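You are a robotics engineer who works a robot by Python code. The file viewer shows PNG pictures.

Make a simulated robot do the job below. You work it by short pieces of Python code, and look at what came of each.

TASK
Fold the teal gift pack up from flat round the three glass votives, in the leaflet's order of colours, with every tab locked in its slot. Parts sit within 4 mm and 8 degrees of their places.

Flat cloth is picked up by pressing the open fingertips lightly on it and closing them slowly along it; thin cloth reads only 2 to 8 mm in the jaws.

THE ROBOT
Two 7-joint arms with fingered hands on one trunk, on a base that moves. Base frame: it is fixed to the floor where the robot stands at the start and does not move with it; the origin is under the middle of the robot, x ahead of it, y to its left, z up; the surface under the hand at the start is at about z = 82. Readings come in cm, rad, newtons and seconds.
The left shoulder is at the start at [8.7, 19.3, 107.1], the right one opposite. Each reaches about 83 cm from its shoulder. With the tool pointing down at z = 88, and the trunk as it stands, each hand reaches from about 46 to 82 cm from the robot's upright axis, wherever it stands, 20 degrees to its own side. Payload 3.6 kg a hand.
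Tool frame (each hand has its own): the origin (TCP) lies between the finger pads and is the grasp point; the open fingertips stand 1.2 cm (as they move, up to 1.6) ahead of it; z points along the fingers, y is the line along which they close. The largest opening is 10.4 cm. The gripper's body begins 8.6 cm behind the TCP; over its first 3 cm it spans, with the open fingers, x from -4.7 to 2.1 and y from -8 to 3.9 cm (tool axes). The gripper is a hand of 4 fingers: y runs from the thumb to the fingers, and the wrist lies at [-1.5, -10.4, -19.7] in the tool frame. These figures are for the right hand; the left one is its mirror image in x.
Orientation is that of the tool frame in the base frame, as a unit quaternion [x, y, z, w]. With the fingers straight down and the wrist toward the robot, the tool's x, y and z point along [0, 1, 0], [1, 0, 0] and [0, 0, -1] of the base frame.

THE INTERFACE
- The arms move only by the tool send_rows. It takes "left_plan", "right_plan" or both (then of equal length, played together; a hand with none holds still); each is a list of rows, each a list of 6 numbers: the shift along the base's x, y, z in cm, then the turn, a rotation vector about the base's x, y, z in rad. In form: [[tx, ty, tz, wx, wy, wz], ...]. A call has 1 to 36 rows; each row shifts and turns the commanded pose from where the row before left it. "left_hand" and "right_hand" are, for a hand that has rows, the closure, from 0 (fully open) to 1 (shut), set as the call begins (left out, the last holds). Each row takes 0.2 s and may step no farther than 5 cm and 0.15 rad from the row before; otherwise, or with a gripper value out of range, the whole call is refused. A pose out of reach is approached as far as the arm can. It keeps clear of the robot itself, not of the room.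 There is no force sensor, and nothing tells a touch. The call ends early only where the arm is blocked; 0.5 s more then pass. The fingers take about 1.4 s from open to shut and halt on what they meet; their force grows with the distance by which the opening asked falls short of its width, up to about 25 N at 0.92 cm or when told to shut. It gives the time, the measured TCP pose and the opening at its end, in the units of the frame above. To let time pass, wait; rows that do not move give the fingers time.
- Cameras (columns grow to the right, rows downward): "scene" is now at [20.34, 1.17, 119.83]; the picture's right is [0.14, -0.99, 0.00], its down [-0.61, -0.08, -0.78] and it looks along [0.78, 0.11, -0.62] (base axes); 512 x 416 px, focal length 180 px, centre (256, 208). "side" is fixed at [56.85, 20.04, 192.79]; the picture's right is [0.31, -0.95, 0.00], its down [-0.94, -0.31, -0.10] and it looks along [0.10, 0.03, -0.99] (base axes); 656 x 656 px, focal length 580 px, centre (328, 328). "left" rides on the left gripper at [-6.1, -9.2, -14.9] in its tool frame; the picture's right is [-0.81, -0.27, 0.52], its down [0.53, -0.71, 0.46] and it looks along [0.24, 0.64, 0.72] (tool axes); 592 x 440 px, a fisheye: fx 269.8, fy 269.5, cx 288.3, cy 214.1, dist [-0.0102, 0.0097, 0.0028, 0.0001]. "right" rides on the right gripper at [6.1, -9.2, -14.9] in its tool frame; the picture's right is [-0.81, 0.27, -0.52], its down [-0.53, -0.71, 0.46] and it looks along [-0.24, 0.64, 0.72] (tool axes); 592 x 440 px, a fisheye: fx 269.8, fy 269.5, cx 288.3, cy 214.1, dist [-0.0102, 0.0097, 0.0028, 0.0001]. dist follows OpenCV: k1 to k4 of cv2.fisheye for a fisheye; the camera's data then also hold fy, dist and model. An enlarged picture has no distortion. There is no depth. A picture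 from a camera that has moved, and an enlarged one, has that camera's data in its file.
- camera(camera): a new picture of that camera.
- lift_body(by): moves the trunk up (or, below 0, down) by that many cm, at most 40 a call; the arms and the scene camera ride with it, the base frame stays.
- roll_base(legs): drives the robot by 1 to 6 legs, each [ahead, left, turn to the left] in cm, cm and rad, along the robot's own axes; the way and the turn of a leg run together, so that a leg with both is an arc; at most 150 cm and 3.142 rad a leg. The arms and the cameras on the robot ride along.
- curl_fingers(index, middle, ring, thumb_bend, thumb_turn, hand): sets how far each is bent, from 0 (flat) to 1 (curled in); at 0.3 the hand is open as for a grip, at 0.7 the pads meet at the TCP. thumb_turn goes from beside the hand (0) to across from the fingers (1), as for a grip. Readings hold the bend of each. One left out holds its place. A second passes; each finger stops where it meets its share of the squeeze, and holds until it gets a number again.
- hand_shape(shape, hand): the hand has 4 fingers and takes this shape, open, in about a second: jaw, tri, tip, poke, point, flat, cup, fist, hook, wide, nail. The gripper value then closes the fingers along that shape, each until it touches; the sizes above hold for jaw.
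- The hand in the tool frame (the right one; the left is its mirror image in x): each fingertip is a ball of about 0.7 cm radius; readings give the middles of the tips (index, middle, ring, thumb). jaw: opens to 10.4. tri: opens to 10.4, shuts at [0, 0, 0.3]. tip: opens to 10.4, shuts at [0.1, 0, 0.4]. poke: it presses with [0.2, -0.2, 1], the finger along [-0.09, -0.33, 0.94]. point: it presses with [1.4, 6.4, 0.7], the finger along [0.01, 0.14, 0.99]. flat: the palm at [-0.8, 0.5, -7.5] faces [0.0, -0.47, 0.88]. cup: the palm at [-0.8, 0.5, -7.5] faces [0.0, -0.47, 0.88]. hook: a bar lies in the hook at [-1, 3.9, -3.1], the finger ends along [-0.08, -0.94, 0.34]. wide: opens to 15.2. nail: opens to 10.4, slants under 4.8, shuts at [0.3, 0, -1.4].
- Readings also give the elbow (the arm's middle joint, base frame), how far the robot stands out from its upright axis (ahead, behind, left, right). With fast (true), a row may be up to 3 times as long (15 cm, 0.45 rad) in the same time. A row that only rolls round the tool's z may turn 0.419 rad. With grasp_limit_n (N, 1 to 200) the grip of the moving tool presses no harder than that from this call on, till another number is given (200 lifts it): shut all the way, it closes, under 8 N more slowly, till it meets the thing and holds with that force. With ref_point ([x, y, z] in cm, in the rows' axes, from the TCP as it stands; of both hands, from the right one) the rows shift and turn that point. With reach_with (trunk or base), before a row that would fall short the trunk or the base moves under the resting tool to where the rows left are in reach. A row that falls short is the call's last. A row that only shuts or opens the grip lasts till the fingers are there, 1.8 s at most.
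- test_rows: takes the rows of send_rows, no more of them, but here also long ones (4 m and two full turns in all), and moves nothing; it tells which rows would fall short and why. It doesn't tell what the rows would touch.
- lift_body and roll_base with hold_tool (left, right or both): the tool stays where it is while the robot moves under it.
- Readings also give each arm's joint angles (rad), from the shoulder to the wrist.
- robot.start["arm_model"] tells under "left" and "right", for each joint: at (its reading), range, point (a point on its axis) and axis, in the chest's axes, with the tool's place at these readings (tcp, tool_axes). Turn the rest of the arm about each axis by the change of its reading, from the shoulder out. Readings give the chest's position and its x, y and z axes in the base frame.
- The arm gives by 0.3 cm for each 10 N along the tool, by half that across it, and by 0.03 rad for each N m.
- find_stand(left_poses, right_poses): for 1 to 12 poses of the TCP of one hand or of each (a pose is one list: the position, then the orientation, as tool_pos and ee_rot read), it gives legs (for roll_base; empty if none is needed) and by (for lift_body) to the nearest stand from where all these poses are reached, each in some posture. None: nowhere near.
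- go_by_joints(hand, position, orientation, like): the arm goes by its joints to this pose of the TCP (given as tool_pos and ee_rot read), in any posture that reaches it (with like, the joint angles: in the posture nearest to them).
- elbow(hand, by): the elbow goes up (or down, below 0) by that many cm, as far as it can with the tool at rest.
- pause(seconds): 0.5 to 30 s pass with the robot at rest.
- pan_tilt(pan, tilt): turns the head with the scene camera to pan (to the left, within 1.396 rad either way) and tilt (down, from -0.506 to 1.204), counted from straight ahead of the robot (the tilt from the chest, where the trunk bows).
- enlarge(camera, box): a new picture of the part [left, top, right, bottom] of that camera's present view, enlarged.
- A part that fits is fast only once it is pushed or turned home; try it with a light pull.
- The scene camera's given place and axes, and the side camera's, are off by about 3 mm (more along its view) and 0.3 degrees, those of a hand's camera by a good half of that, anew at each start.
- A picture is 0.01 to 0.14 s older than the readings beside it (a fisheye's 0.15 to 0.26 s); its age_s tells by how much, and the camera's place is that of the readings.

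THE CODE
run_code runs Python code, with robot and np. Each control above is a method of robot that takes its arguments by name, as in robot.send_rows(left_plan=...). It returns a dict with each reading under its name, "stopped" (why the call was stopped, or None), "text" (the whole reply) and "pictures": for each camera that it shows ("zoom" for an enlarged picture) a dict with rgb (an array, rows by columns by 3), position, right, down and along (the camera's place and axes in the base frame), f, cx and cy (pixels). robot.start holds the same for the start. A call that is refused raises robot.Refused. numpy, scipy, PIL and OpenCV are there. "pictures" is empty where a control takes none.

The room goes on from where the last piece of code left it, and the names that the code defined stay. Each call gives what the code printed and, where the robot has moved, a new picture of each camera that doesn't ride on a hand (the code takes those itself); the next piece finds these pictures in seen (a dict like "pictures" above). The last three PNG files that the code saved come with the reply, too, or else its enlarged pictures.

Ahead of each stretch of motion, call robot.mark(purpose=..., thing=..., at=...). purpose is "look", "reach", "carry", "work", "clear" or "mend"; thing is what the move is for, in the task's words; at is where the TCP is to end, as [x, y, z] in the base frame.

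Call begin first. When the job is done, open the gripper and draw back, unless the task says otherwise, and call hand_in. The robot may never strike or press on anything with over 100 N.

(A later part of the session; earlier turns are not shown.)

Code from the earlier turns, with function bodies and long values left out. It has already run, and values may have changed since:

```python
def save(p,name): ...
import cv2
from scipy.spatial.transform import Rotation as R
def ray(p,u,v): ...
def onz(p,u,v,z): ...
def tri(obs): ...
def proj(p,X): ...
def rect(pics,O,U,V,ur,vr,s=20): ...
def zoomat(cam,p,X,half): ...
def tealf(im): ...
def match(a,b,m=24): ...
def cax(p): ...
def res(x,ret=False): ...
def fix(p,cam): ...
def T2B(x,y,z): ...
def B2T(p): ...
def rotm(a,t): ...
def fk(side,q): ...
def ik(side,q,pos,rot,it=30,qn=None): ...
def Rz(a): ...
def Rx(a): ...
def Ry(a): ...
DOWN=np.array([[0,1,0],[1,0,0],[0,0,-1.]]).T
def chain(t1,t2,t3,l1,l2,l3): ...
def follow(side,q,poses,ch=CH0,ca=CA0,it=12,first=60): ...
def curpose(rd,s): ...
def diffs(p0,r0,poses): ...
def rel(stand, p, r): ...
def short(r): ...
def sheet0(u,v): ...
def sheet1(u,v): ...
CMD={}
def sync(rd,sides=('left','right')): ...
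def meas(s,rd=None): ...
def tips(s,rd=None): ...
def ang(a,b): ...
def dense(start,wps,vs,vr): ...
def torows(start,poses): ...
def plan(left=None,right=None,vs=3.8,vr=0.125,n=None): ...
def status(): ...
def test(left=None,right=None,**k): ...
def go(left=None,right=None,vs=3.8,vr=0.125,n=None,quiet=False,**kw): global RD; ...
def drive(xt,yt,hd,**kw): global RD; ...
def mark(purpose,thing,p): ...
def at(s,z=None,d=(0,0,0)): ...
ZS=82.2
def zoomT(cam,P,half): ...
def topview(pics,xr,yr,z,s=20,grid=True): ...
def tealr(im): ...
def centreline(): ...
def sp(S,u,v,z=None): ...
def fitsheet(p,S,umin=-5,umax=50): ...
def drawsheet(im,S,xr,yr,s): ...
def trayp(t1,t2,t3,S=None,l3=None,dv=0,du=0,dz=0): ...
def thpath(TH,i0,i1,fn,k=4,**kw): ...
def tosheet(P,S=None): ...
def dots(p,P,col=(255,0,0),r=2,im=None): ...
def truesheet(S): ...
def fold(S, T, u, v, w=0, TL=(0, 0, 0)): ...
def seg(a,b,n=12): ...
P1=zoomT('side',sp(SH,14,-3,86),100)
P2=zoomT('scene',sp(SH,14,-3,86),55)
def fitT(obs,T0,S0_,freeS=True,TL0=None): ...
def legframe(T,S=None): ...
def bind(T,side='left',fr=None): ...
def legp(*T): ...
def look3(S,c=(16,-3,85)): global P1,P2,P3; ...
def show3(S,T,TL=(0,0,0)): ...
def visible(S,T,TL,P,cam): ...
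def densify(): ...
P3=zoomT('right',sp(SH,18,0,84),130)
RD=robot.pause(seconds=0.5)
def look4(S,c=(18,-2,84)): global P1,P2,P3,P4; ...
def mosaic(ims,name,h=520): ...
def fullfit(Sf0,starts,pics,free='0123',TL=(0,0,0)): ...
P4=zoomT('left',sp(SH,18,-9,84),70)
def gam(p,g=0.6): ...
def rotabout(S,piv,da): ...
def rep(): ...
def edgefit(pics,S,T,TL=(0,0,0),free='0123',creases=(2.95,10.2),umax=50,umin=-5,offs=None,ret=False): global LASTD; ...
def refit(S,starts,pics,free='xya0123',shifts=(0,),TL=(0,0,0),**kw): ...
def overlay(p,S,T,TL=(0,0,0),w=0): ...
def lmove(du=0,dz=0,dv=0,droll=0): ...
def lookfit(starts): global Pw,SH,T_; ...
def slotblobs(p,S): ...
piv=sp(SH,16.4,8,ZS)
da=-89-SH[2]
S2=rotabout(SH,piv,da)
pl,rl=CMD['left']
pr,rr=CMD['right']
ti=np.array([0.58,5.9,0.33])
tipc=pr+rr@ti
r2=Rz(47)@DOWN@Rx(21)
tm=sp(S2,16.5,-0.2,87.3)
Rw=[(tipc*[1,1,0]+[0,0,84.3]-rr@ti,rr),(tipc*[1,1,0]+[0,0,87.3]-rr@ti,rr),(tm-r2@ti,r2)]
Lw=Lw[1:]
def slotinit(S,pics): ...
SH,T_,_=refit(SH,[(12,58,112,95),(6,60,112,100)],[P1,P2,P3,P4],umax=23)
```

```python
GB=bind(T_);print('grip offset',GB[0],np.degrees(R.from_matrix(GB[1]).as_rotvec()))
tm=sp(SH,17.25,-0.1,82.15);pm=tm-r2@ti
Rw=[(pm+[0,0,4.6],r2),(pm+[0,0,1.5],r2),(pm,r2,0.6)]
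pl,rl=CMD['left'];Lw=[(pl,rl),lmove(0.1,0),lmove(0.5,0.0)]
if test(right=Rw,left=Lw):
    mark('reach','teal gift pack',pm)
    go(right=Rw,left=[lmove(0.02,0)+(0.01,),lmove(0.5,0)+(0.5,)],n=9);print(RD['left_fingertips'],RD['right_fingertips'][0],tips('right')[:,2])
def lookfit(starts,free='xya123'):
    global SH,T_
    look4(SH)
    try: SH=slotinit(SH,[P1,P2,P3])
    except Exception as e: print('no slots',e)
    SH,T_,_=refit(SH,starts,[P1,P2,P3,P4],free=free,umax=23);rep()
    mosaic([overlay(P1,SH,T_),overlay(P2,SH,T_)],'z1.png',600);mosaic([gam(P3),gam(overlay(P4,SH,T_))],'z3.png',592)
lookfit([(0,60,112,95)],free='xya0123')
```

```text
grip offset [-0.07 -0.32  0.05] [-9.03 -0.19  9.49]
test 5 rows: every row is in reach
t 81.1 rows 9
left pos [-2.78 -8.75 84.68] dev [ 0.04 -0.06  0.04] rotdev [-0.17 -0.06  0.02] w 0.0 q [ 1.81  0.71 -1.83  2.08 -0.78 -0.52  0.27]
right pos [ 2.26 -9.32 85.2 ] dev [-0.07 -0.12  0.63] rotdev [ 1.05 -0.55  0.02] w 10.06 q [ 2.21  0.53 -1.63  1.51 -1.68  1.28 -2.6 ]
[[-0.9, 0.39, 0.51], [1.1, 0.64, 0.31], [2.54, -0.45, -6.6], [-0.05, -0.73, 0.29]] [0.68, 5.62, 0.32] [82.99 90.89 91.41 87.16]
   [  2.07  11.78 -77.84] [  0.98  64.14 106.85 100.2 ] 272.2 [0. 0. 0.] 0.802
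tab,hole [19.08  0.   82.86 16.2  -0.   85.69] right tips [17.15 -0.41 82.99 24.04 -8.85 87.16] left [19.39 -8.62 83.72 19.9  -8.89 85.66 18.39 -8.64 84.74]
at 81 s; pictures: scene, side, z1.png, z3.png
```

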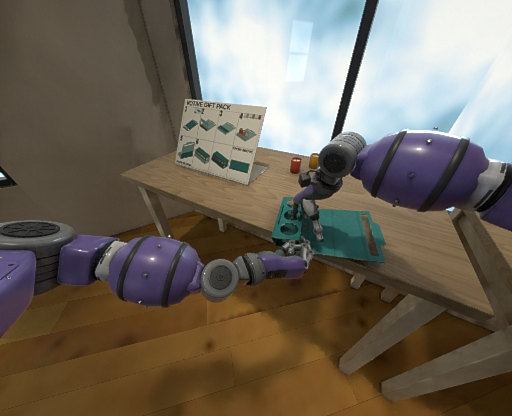

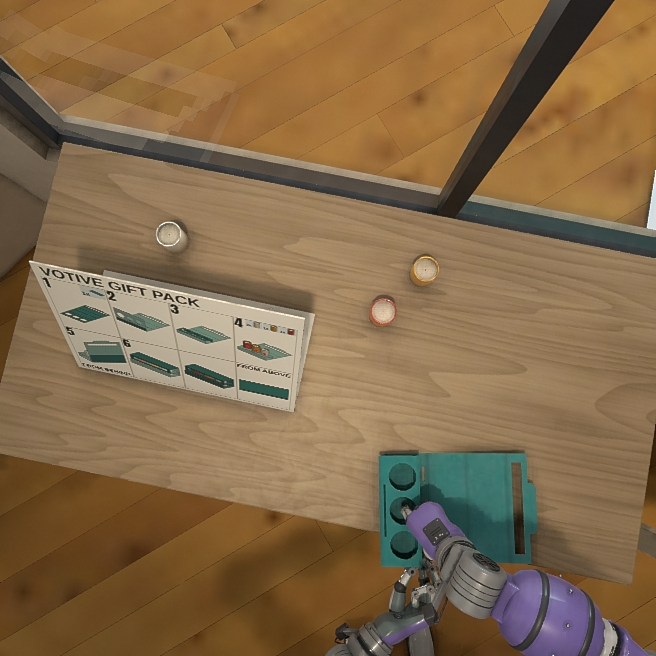

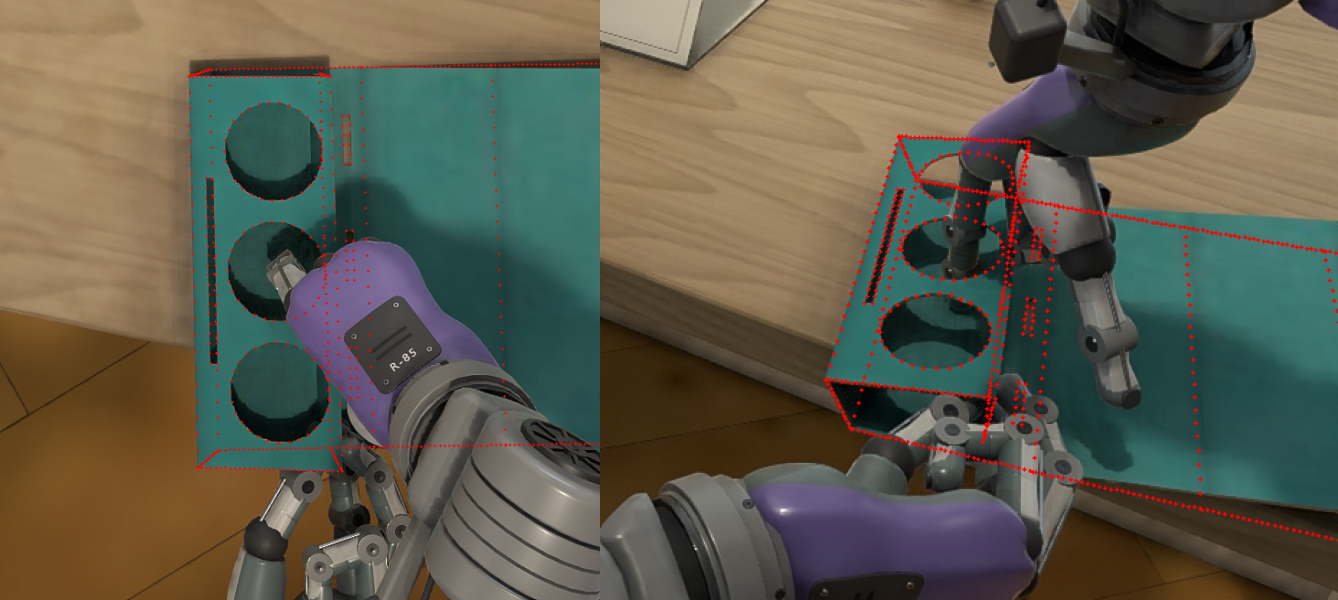

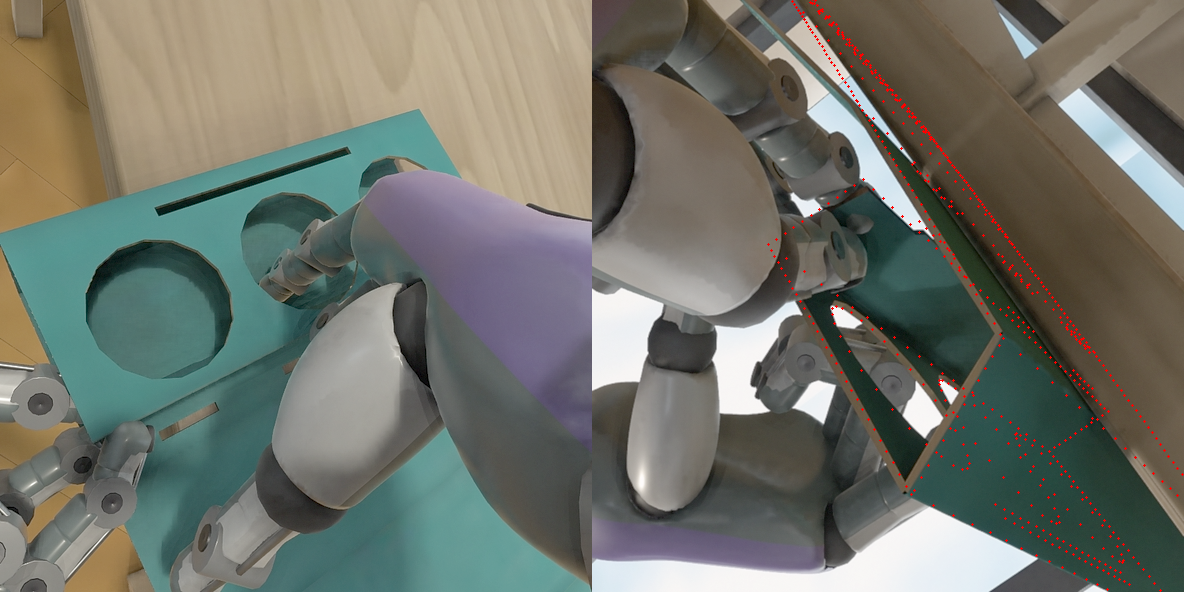

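```python
mark('work','teal gift pack',lmove(2.2,-0.3)[0])
RD=robot.curl_fingers(thumb_bend=0.15,hand='right');print(RD['right_fingertips'],RD['right_bend'],tosheet(tips('right')))
Lw=[lmove(1.0,-0.1,droll=-1),lmove(2.25,-0.3,droll=-2)]
if test(left=Lw):
    go(left=Lw,n=5);print(RD['left_fingertips'],RD['right_fingertips'][0])
    lookfit([(0,100,78,90),(0,85,90,95)])
```

```text
[[0.68, 5.62, 0.32], [-1.0, -0.73, -5.79], [-2.5, -0.94, -6.28], [-0.13, -7.21, -0.41]] [0.33, 1.0, 1.0, 0.11, 0.97] [[17.16 -0.41 82.99]
 [20.8  -2.62 90.89]
 [22.05 -1.79 91.41]
 [24.6  -9.63 88.03]]
test 2 rows: every row is in reach
t 83.4 rows 5
left pos [ -2.44 -10.76  84.57] dev [-0.09  0.14  0.23] rotdev [ 0.06 -0.06  0.24] w 0.0 q [ 1.77  0.65 -1.81  2.05 -0.78 -0.56  0.27]
right pos [ 2.27 -9.37 85.19] dev [-0.06 -0.16  0.62] rotdev [ 0.98 -0.69 -0.18] w 11.14 q [ 2.21  0.54 -1.63  1.52 -1.68  1.28 -2.6 ]
[[-0.92, 0.42, 0.36], [1.01, 0.45, 0.25], [2.54, -0.45, -6.6], [0.12, -0.55, 0.25]] [0.59, 5.42, 0.41]
   [  1.33  11.45 -75.41] [ 0.   92.79 83.05 95.  ] 270.8 [0. 0. 0.] 0.768
   [  1.34  11.46 -75.49] [  0.    93.09  84.37 107.46] 284.9 [0. 0. 0.] 0.751
tab,hole [20.69  0.   82.52 17.71  0.   85.55] right tips [17.23 -0.45 82.97 24.04 -9.88 88.02] left [20.91 -8.96 83.6  21.16 -9.12 85.51 20.08 -8.87 84.76]
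at 83 s; pictures: scene, side, z1.png, z3.png
```

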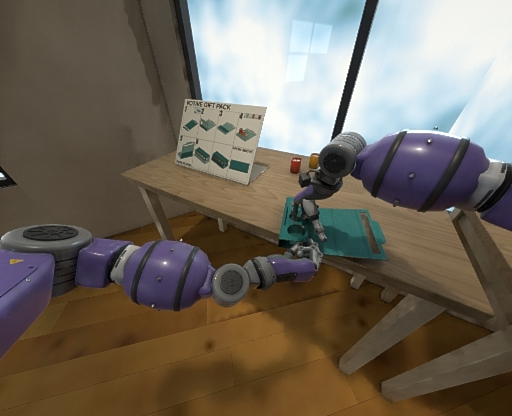

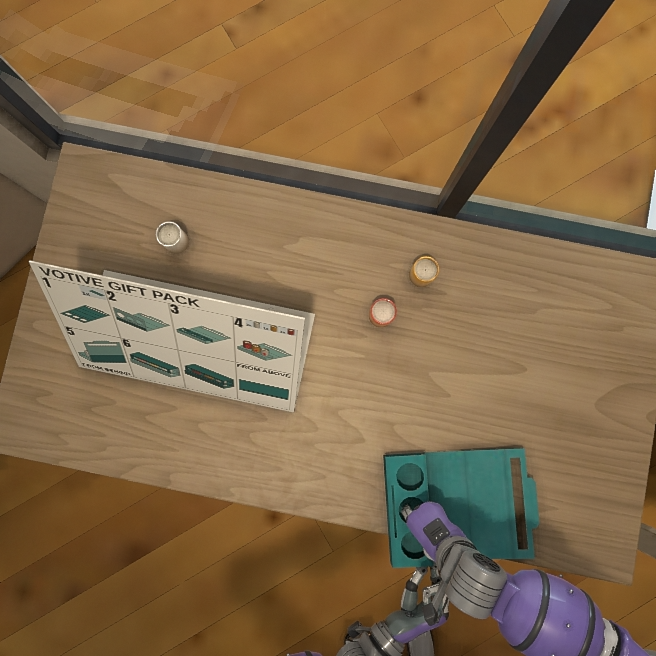

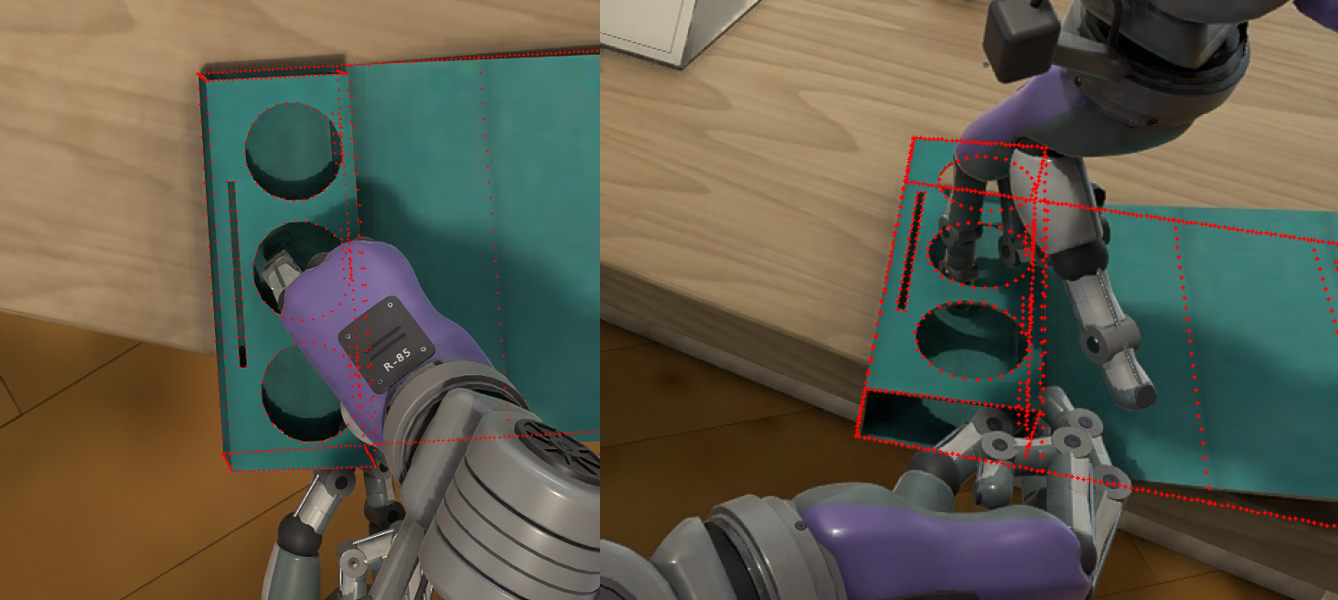

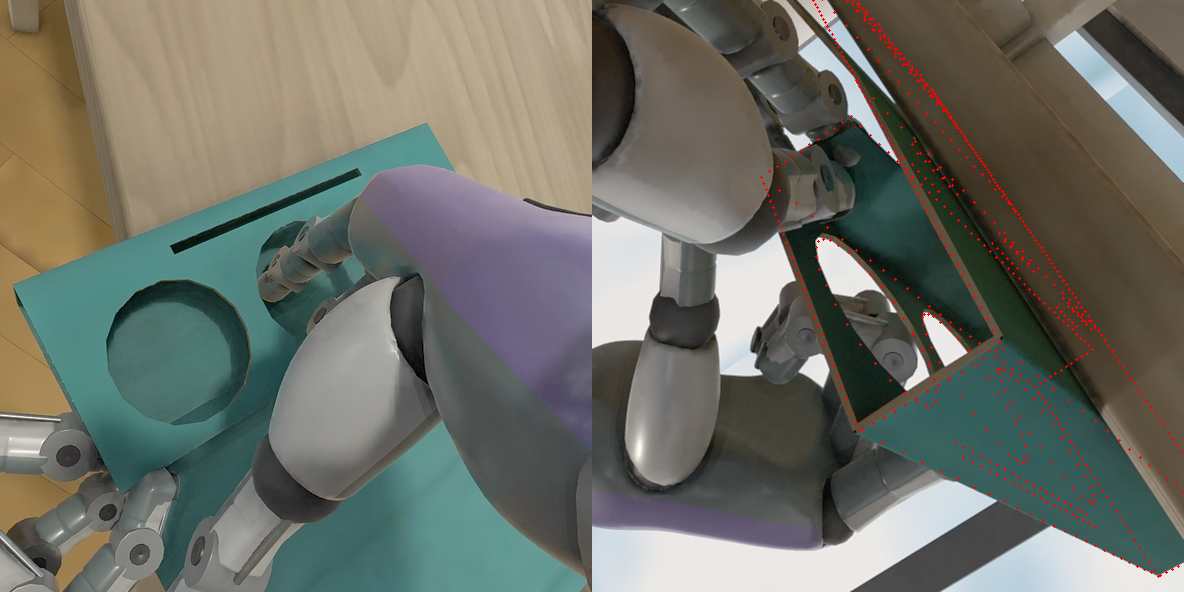

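```python
go(left=[lmove(0.85,-0.05)],n=3);print(RD['left_fingertips'],RD['right_fingertips'][0])
look4(SH)
SH,T_,_=refit(rotabout(SH,tips('right')[0],0.8),[(0,102,74,93),(0,97,79,100)],[P1,P2,P3,P4],free='xya123',umax=23);rep()
mosaic([overlay(P1,SH,T_),overlay(P2,SH,T_)],'z1.png',600);mosaic([gam(P3),gam(overlay(P4,SH,T_))],'z3.png',592)
```

```text
t 84.5 rows 3
left pos [ -2.15 -11.61  84.44] dev [-0.02  0.11  0.15] rotdev [0.07 0.1  0.25] w 0.0 q [ 1.79  0.62 -1.83  2.04 -0.77 -0.58  0.26]
right pos [ 2.28 -9.37 85.2 ] dev [-0.05 -0.17  0.63] rotdev [ 0.98 -0.69 -0.18] w 11.12 q [ 2.23  0.53 -1.65  1.52 -1.67  1.26 -2.6 ]
[[-0.92, 0.42, 0.36], [1.01, 0.45, 0.25], [2.54, -0.45, -6.6], [0.12, -0.55, 0.25]] [0.59, 5.42, 0.41]
   [  0.6   10.94 -73.13] [ 0.   96.59 80.98 90.4 ] 268.0 [0. 0. 0.] 0.751
   [  0.57  10.97 -73.06] [  0.    97.25  81.23 103.51] 282.0 [0. 0. 0.] 0.744
tab,hole [21.07 -0.   82.29 17.93  0.   85.41] right tips [16.93 -0.28 82.98 23.36 -9.97 88.03] left [21.16 -8.92 83.47 21.4  -9.08 85.38 20.33 -8.8  84.63]
at 85 s; pictures: scene, side, z1.png, z3.png
```

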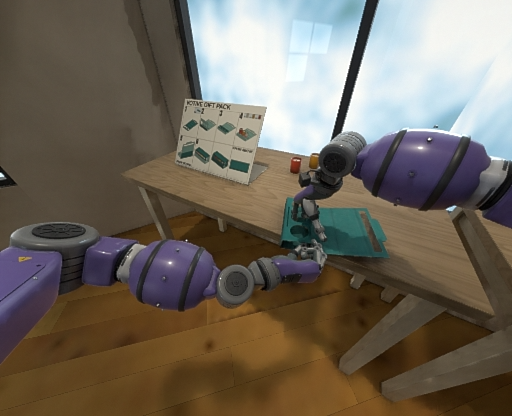

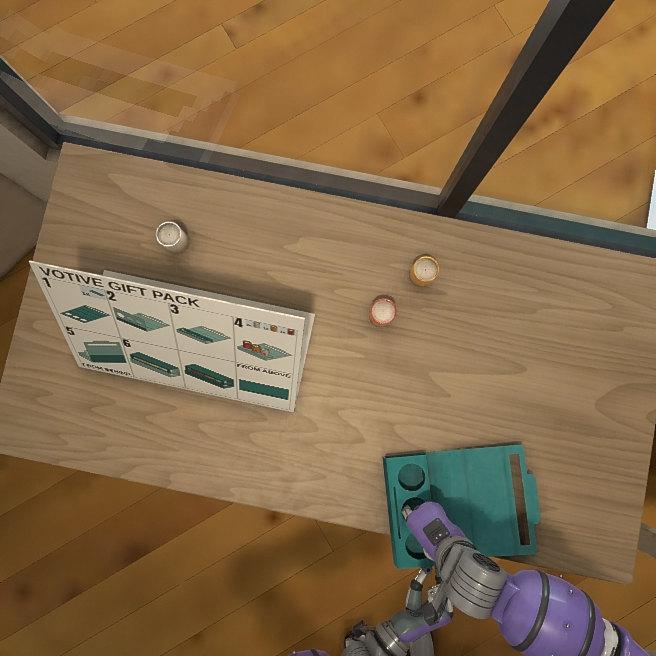

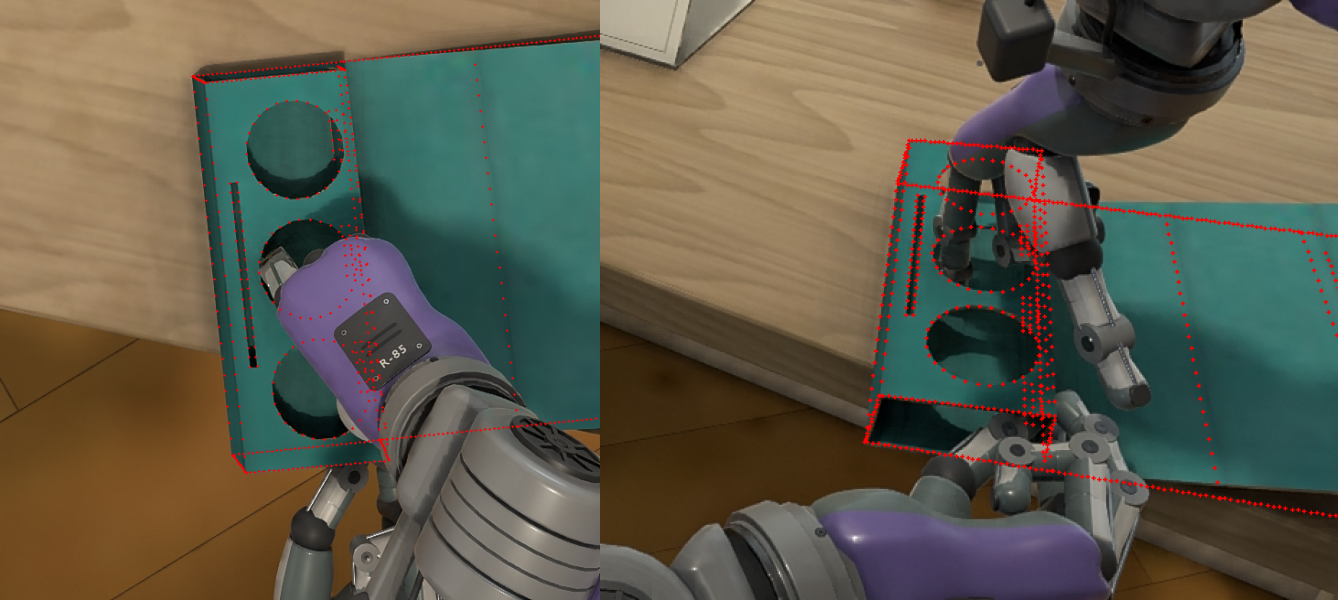

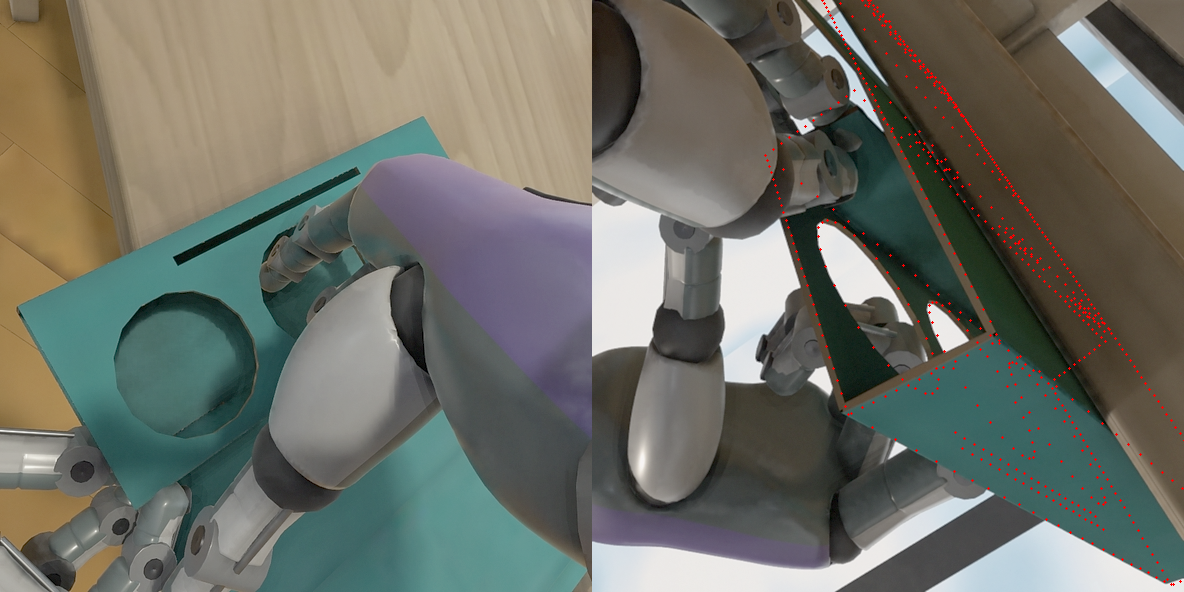

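```python
Q1=zoomT('right',sp(SH,20.3,-6,82.5),40);Q2=zoomT('side',sp(SH,20,6.5,83),28);Q3=zoomT('left',sp(SH,20.6,-9.5,82.8),36);Q4=zoomT('scene',sp(SH,19,-8,83.5),17)
for q,p in [(Q1,P3),(Q2,P1),(Q3,P4),(Q4,P2)]: q['_off']=p['_off']
mosaic([gam(Q1,0.5),gam(Q2,0.5)],'z1.png',620);mosaic([gam(Q3,0.5),gam(Q4,0.5)],'z2.png',592)
Tq=(0,97,81,98);mosaic([gam(overlay(q,SH,Tq),0.5) for q in (Q1,Q2,Q3)],'z3.png',500)
```

```text
at 85 s; pictures: z1.png, z2.png, z3.png
```

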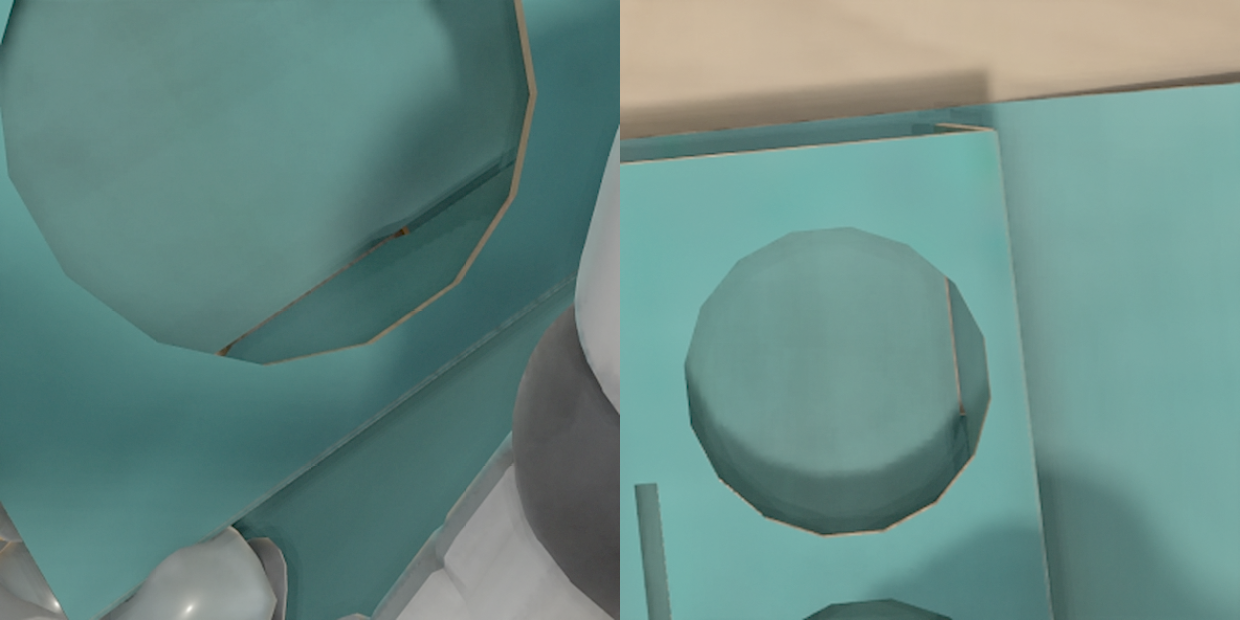

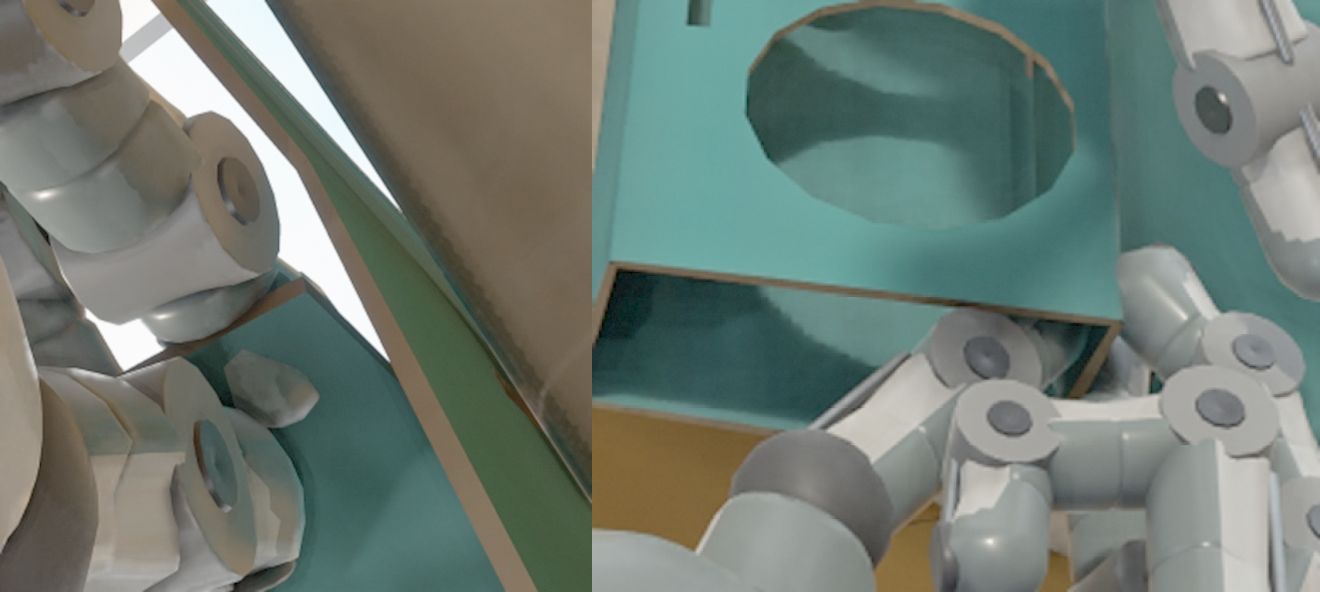

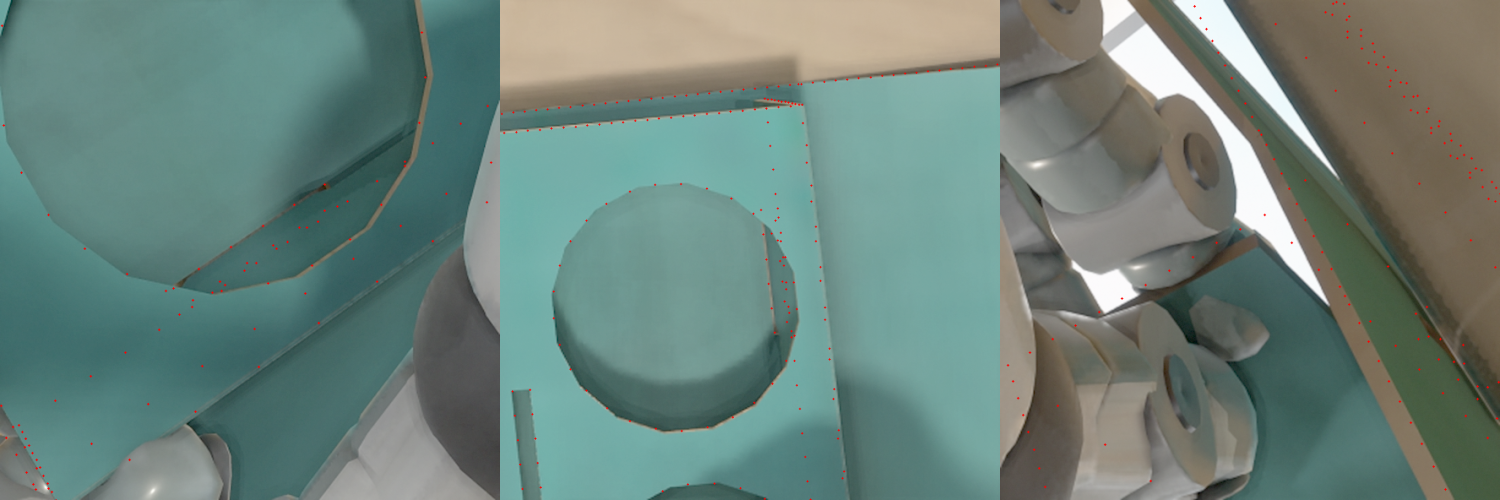

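```python
mark('work','tabs into their slots',lmove(0,-0.6)[0])
go(left=[lmove(0,-0.6)],n=3);print(RD['left_fingertips'],RD['right_fingertips'][0])
def tabs_look():
    global Q1,Q2,Q3,Q4
    Q1=zoomT('right',sp(SH,20.3,-6,82.5),40);Q2=zoomT('side',sp(SH,20,6.5,83),28);Q3=zoomT('left',sp(SH,20.6,-9.5,82.8),36);Q4=zoomT('scene',sp(SH,19,-8,83.5),17)
    mosaic([gam(Q1,0.5),gam(Q2,0.5)],'z1.png',620);mosaic([gam(Q3,0.5),gam(Q4,0.5)],'z2.png',592)
tabs_look()
```

```text
t 85.3 rows 3
left pos [ -2.02 -11.69  84.02] dev [0.11 0.02 0.33] rotdev [ 0.06 -0.14  0.24] w 0.0 q [ 1.77  0.61 -1.82  2.03 -0.78 -0.58  0.27]
right pos [ 2.27 -9.38 85.2 ] dev [-0.06 -0.17  0.63] rotdev [ 0.98 -0.69 -0.18] w 11.13 q [ 2.23  0.53 -1.65  1.52 -1.67  1.26 -2.6 ]
[[-0.92, 0.42, 0.36], [1.01, 0.45, 0.25], [2.54, -0.45, -6.6], [0.12, -0.55, 0.25]] [0.59, 5.42, 0.41]
at 85 s; pictures: scene, side, z1.png, z2.png
```

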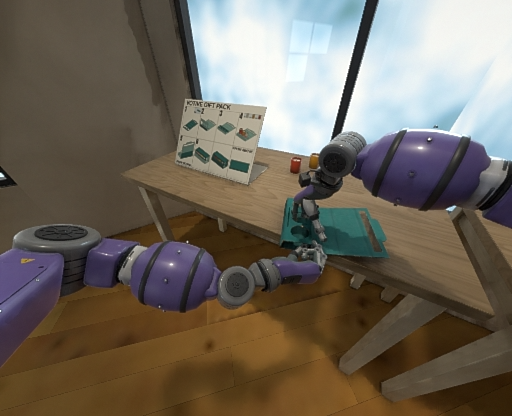

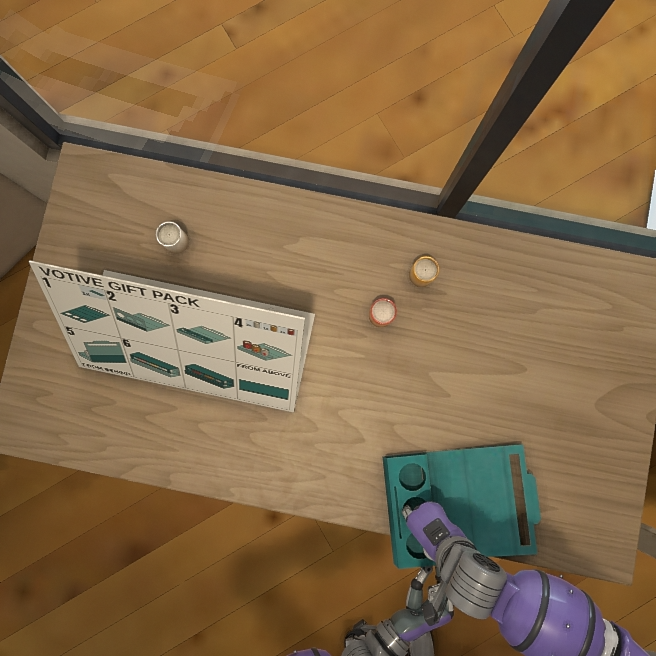

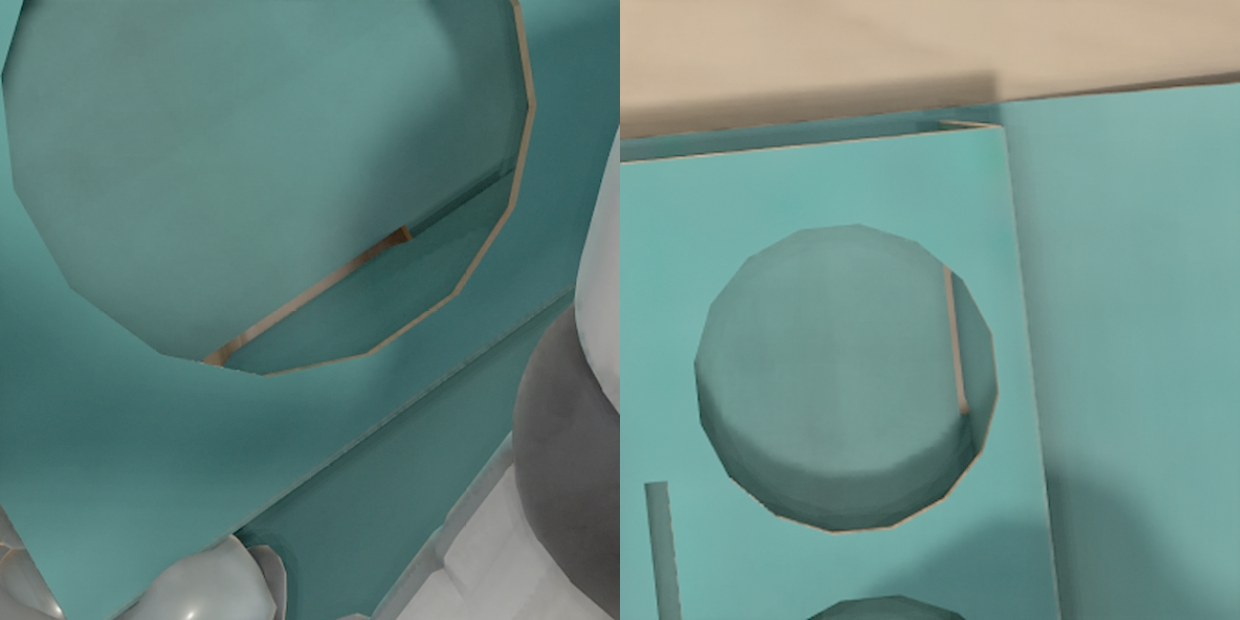

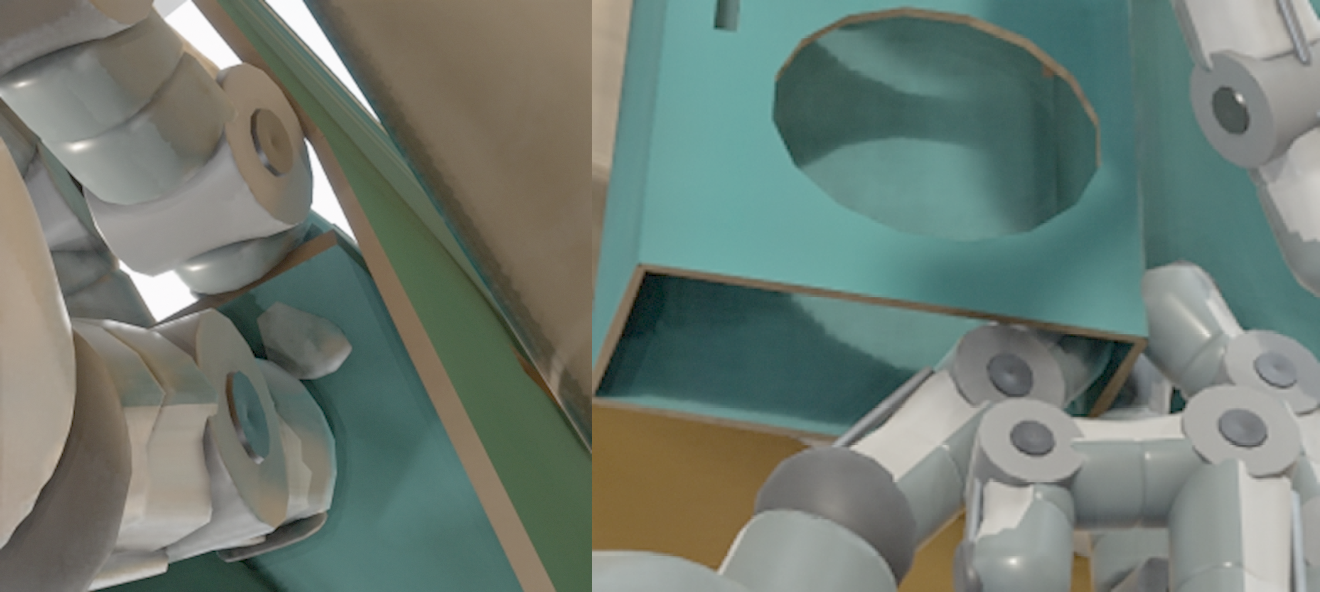

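```python
go(left=[lmove(-0.38,-0.15,droll=-7)],n=3);print(RD['left_fingertips'],RD['right_fingertips'][0])
tabs_look()
look4(SH)
SH,T_,_=refit(SH,[(0,92,88,92)],[P1,P2,P3,P4],free='xya123',umax=23);rep()
```

```text
t 86.4 rows 3
left pos [ -2.12 -11.53  83.83] dev [ 0.13 -0.18  0.29] rotdev [-0.09 -0.29  0.22] w 0.0 q [ 1.62  0.63 -1.7   1.98 -1.03 -0.53  0.46]
right pos [ 2.25 -9.33 85.07] dev [-0.08 -0.13  0.5 ] rotdev [ 0.99 -0.67 -0.07] w 11.19 q [ 2.23  0.53 -1.65  1.52 -1.67  1.26 -2.6 ]
[[-0.89, 0.23, 0.41], [1.18, 0.7, 0.39], [2.54, -0.45, -6.6], [0.35, -0.58, 0.27]] [0.69, 5.45, 0.39]
   [  0.67  11.04 -73.51] [  0.   100.02  80.99 102.54] 283.6 [0. 0. 0.] 0.705
tab,hole [20.39 -0.   81.91 18.12 -0.   85.13] right tips [16.85 -0.32 82.86 23.47 -9.93 87.9 ] left [21.18 -8.72 82.95 21.62 -8.92 85.02 20.36 -8.68 84.19]
at 86 s; pictures: scene, side, z1.png, z2.png
```

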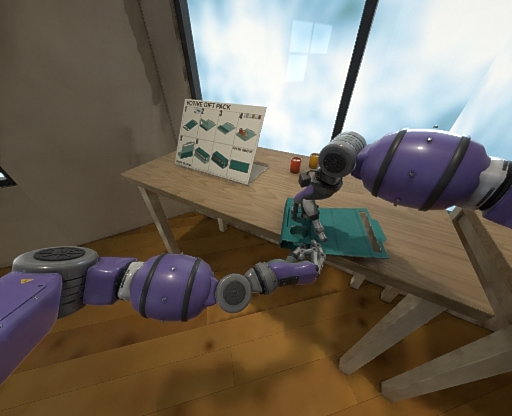

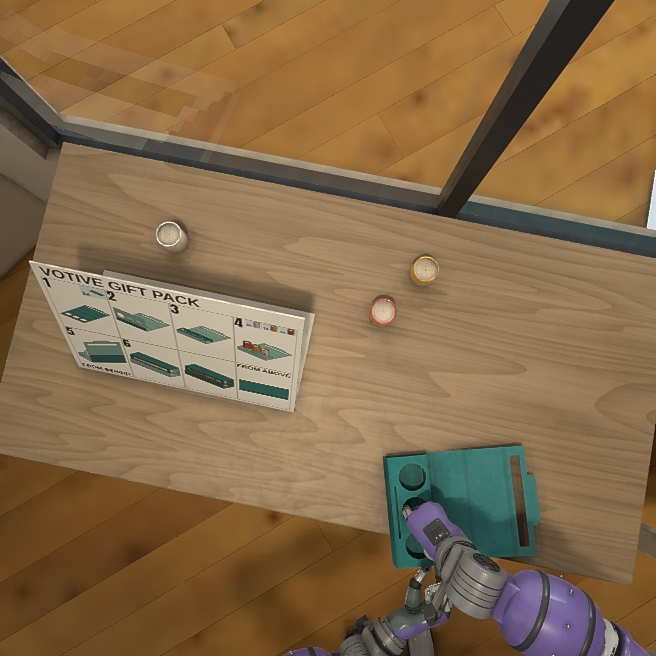

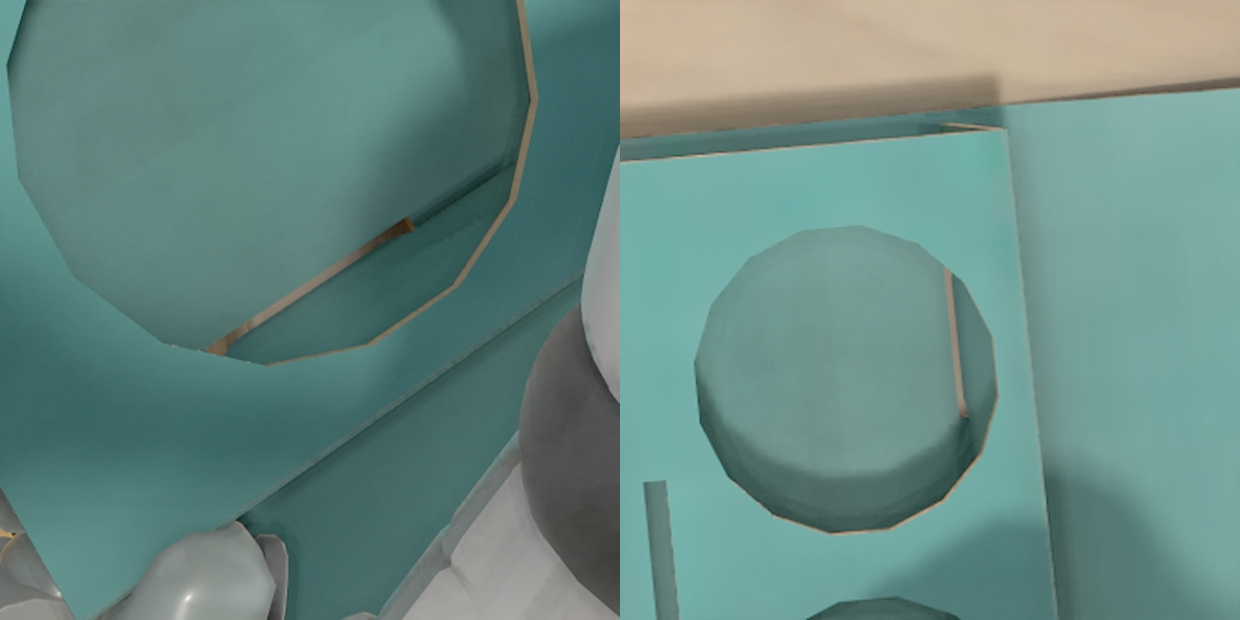

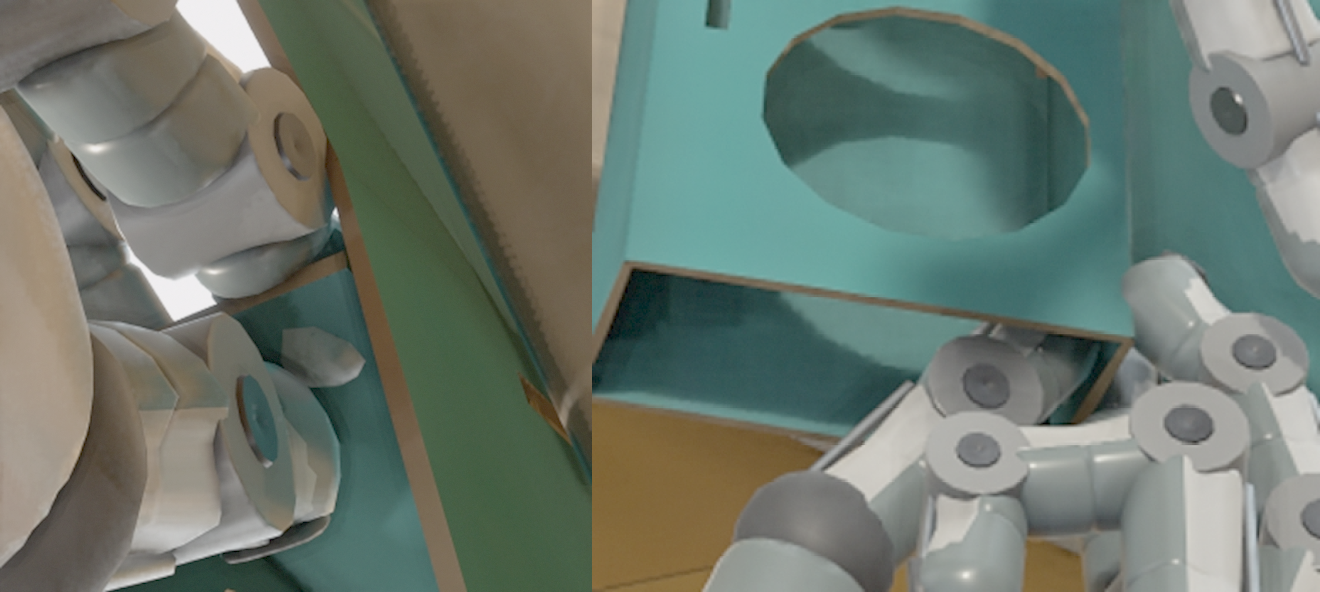

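```python
mark('clear','teal gift pack',lmove(0.2,0.45)[0])
go(left=[lmove(0.15,0.45,droll=3)],n=4,left_hand=0.88);print(RD['left_fingertips'],RD['left_gripper_width'])
tabs_look()
look4(SH)
SH,T_,_=refit(SH,[(0,92,88,92),(0,100,80,100),(0,80,100,80)],[P1,P2,P3,P4],free='xya123',umax=23);rep()
```

```text
t 87.7 rows 4
left pos [ -2.23 -11.48  84.03] dev [-0.03  0.02  0.04] rotdev [-0.15  0.02  0.1 ] w 1.33 q [ 1.68  0.63 -1.75  2.01 -0.91 -0.54  0.36]
right pos [ 2.25 -9.32 85.08] dev [-0.08 -0.12  0.51] rotdev [ 0.99 -0.67 -0.07] w 11.17 q [ 2.23  0.53 -1.65  1.52 -1.67  1.26 -2.6 ]
[[-0.84, 1.43, 0.39], [0.87, 1.34, 0.39], [2.48, -0.71, -5.72], [0.08, -1.4, 0.32]] 1.33
   [  0.74  11.07 -73.68] [  0.    99.81  79.78 108.87] 288.5 [0. 0. 0.] 0.736
   [  0.74  11.07 -73.67] [  0.    99.77  79.81 108.85] 288.4 [0. 0. 0.] 0.732
   [  0.71  11.06 -73.59] [  0.    99.77  79.97 107.84] 287.6 [0. 0. 0.] 0.697
tab,hole [20.11 -0.   82.17 18.11 -0.   85.23] right tips [16.85 -0.34 82.87 23.5  -9.93 87.91] left [22.24 -9.15 83.12 22.24 -9.17 84.83 19.54 -8.52 84.19]
at 88 s; pictures: scene, side, z1.png, z2.png
```

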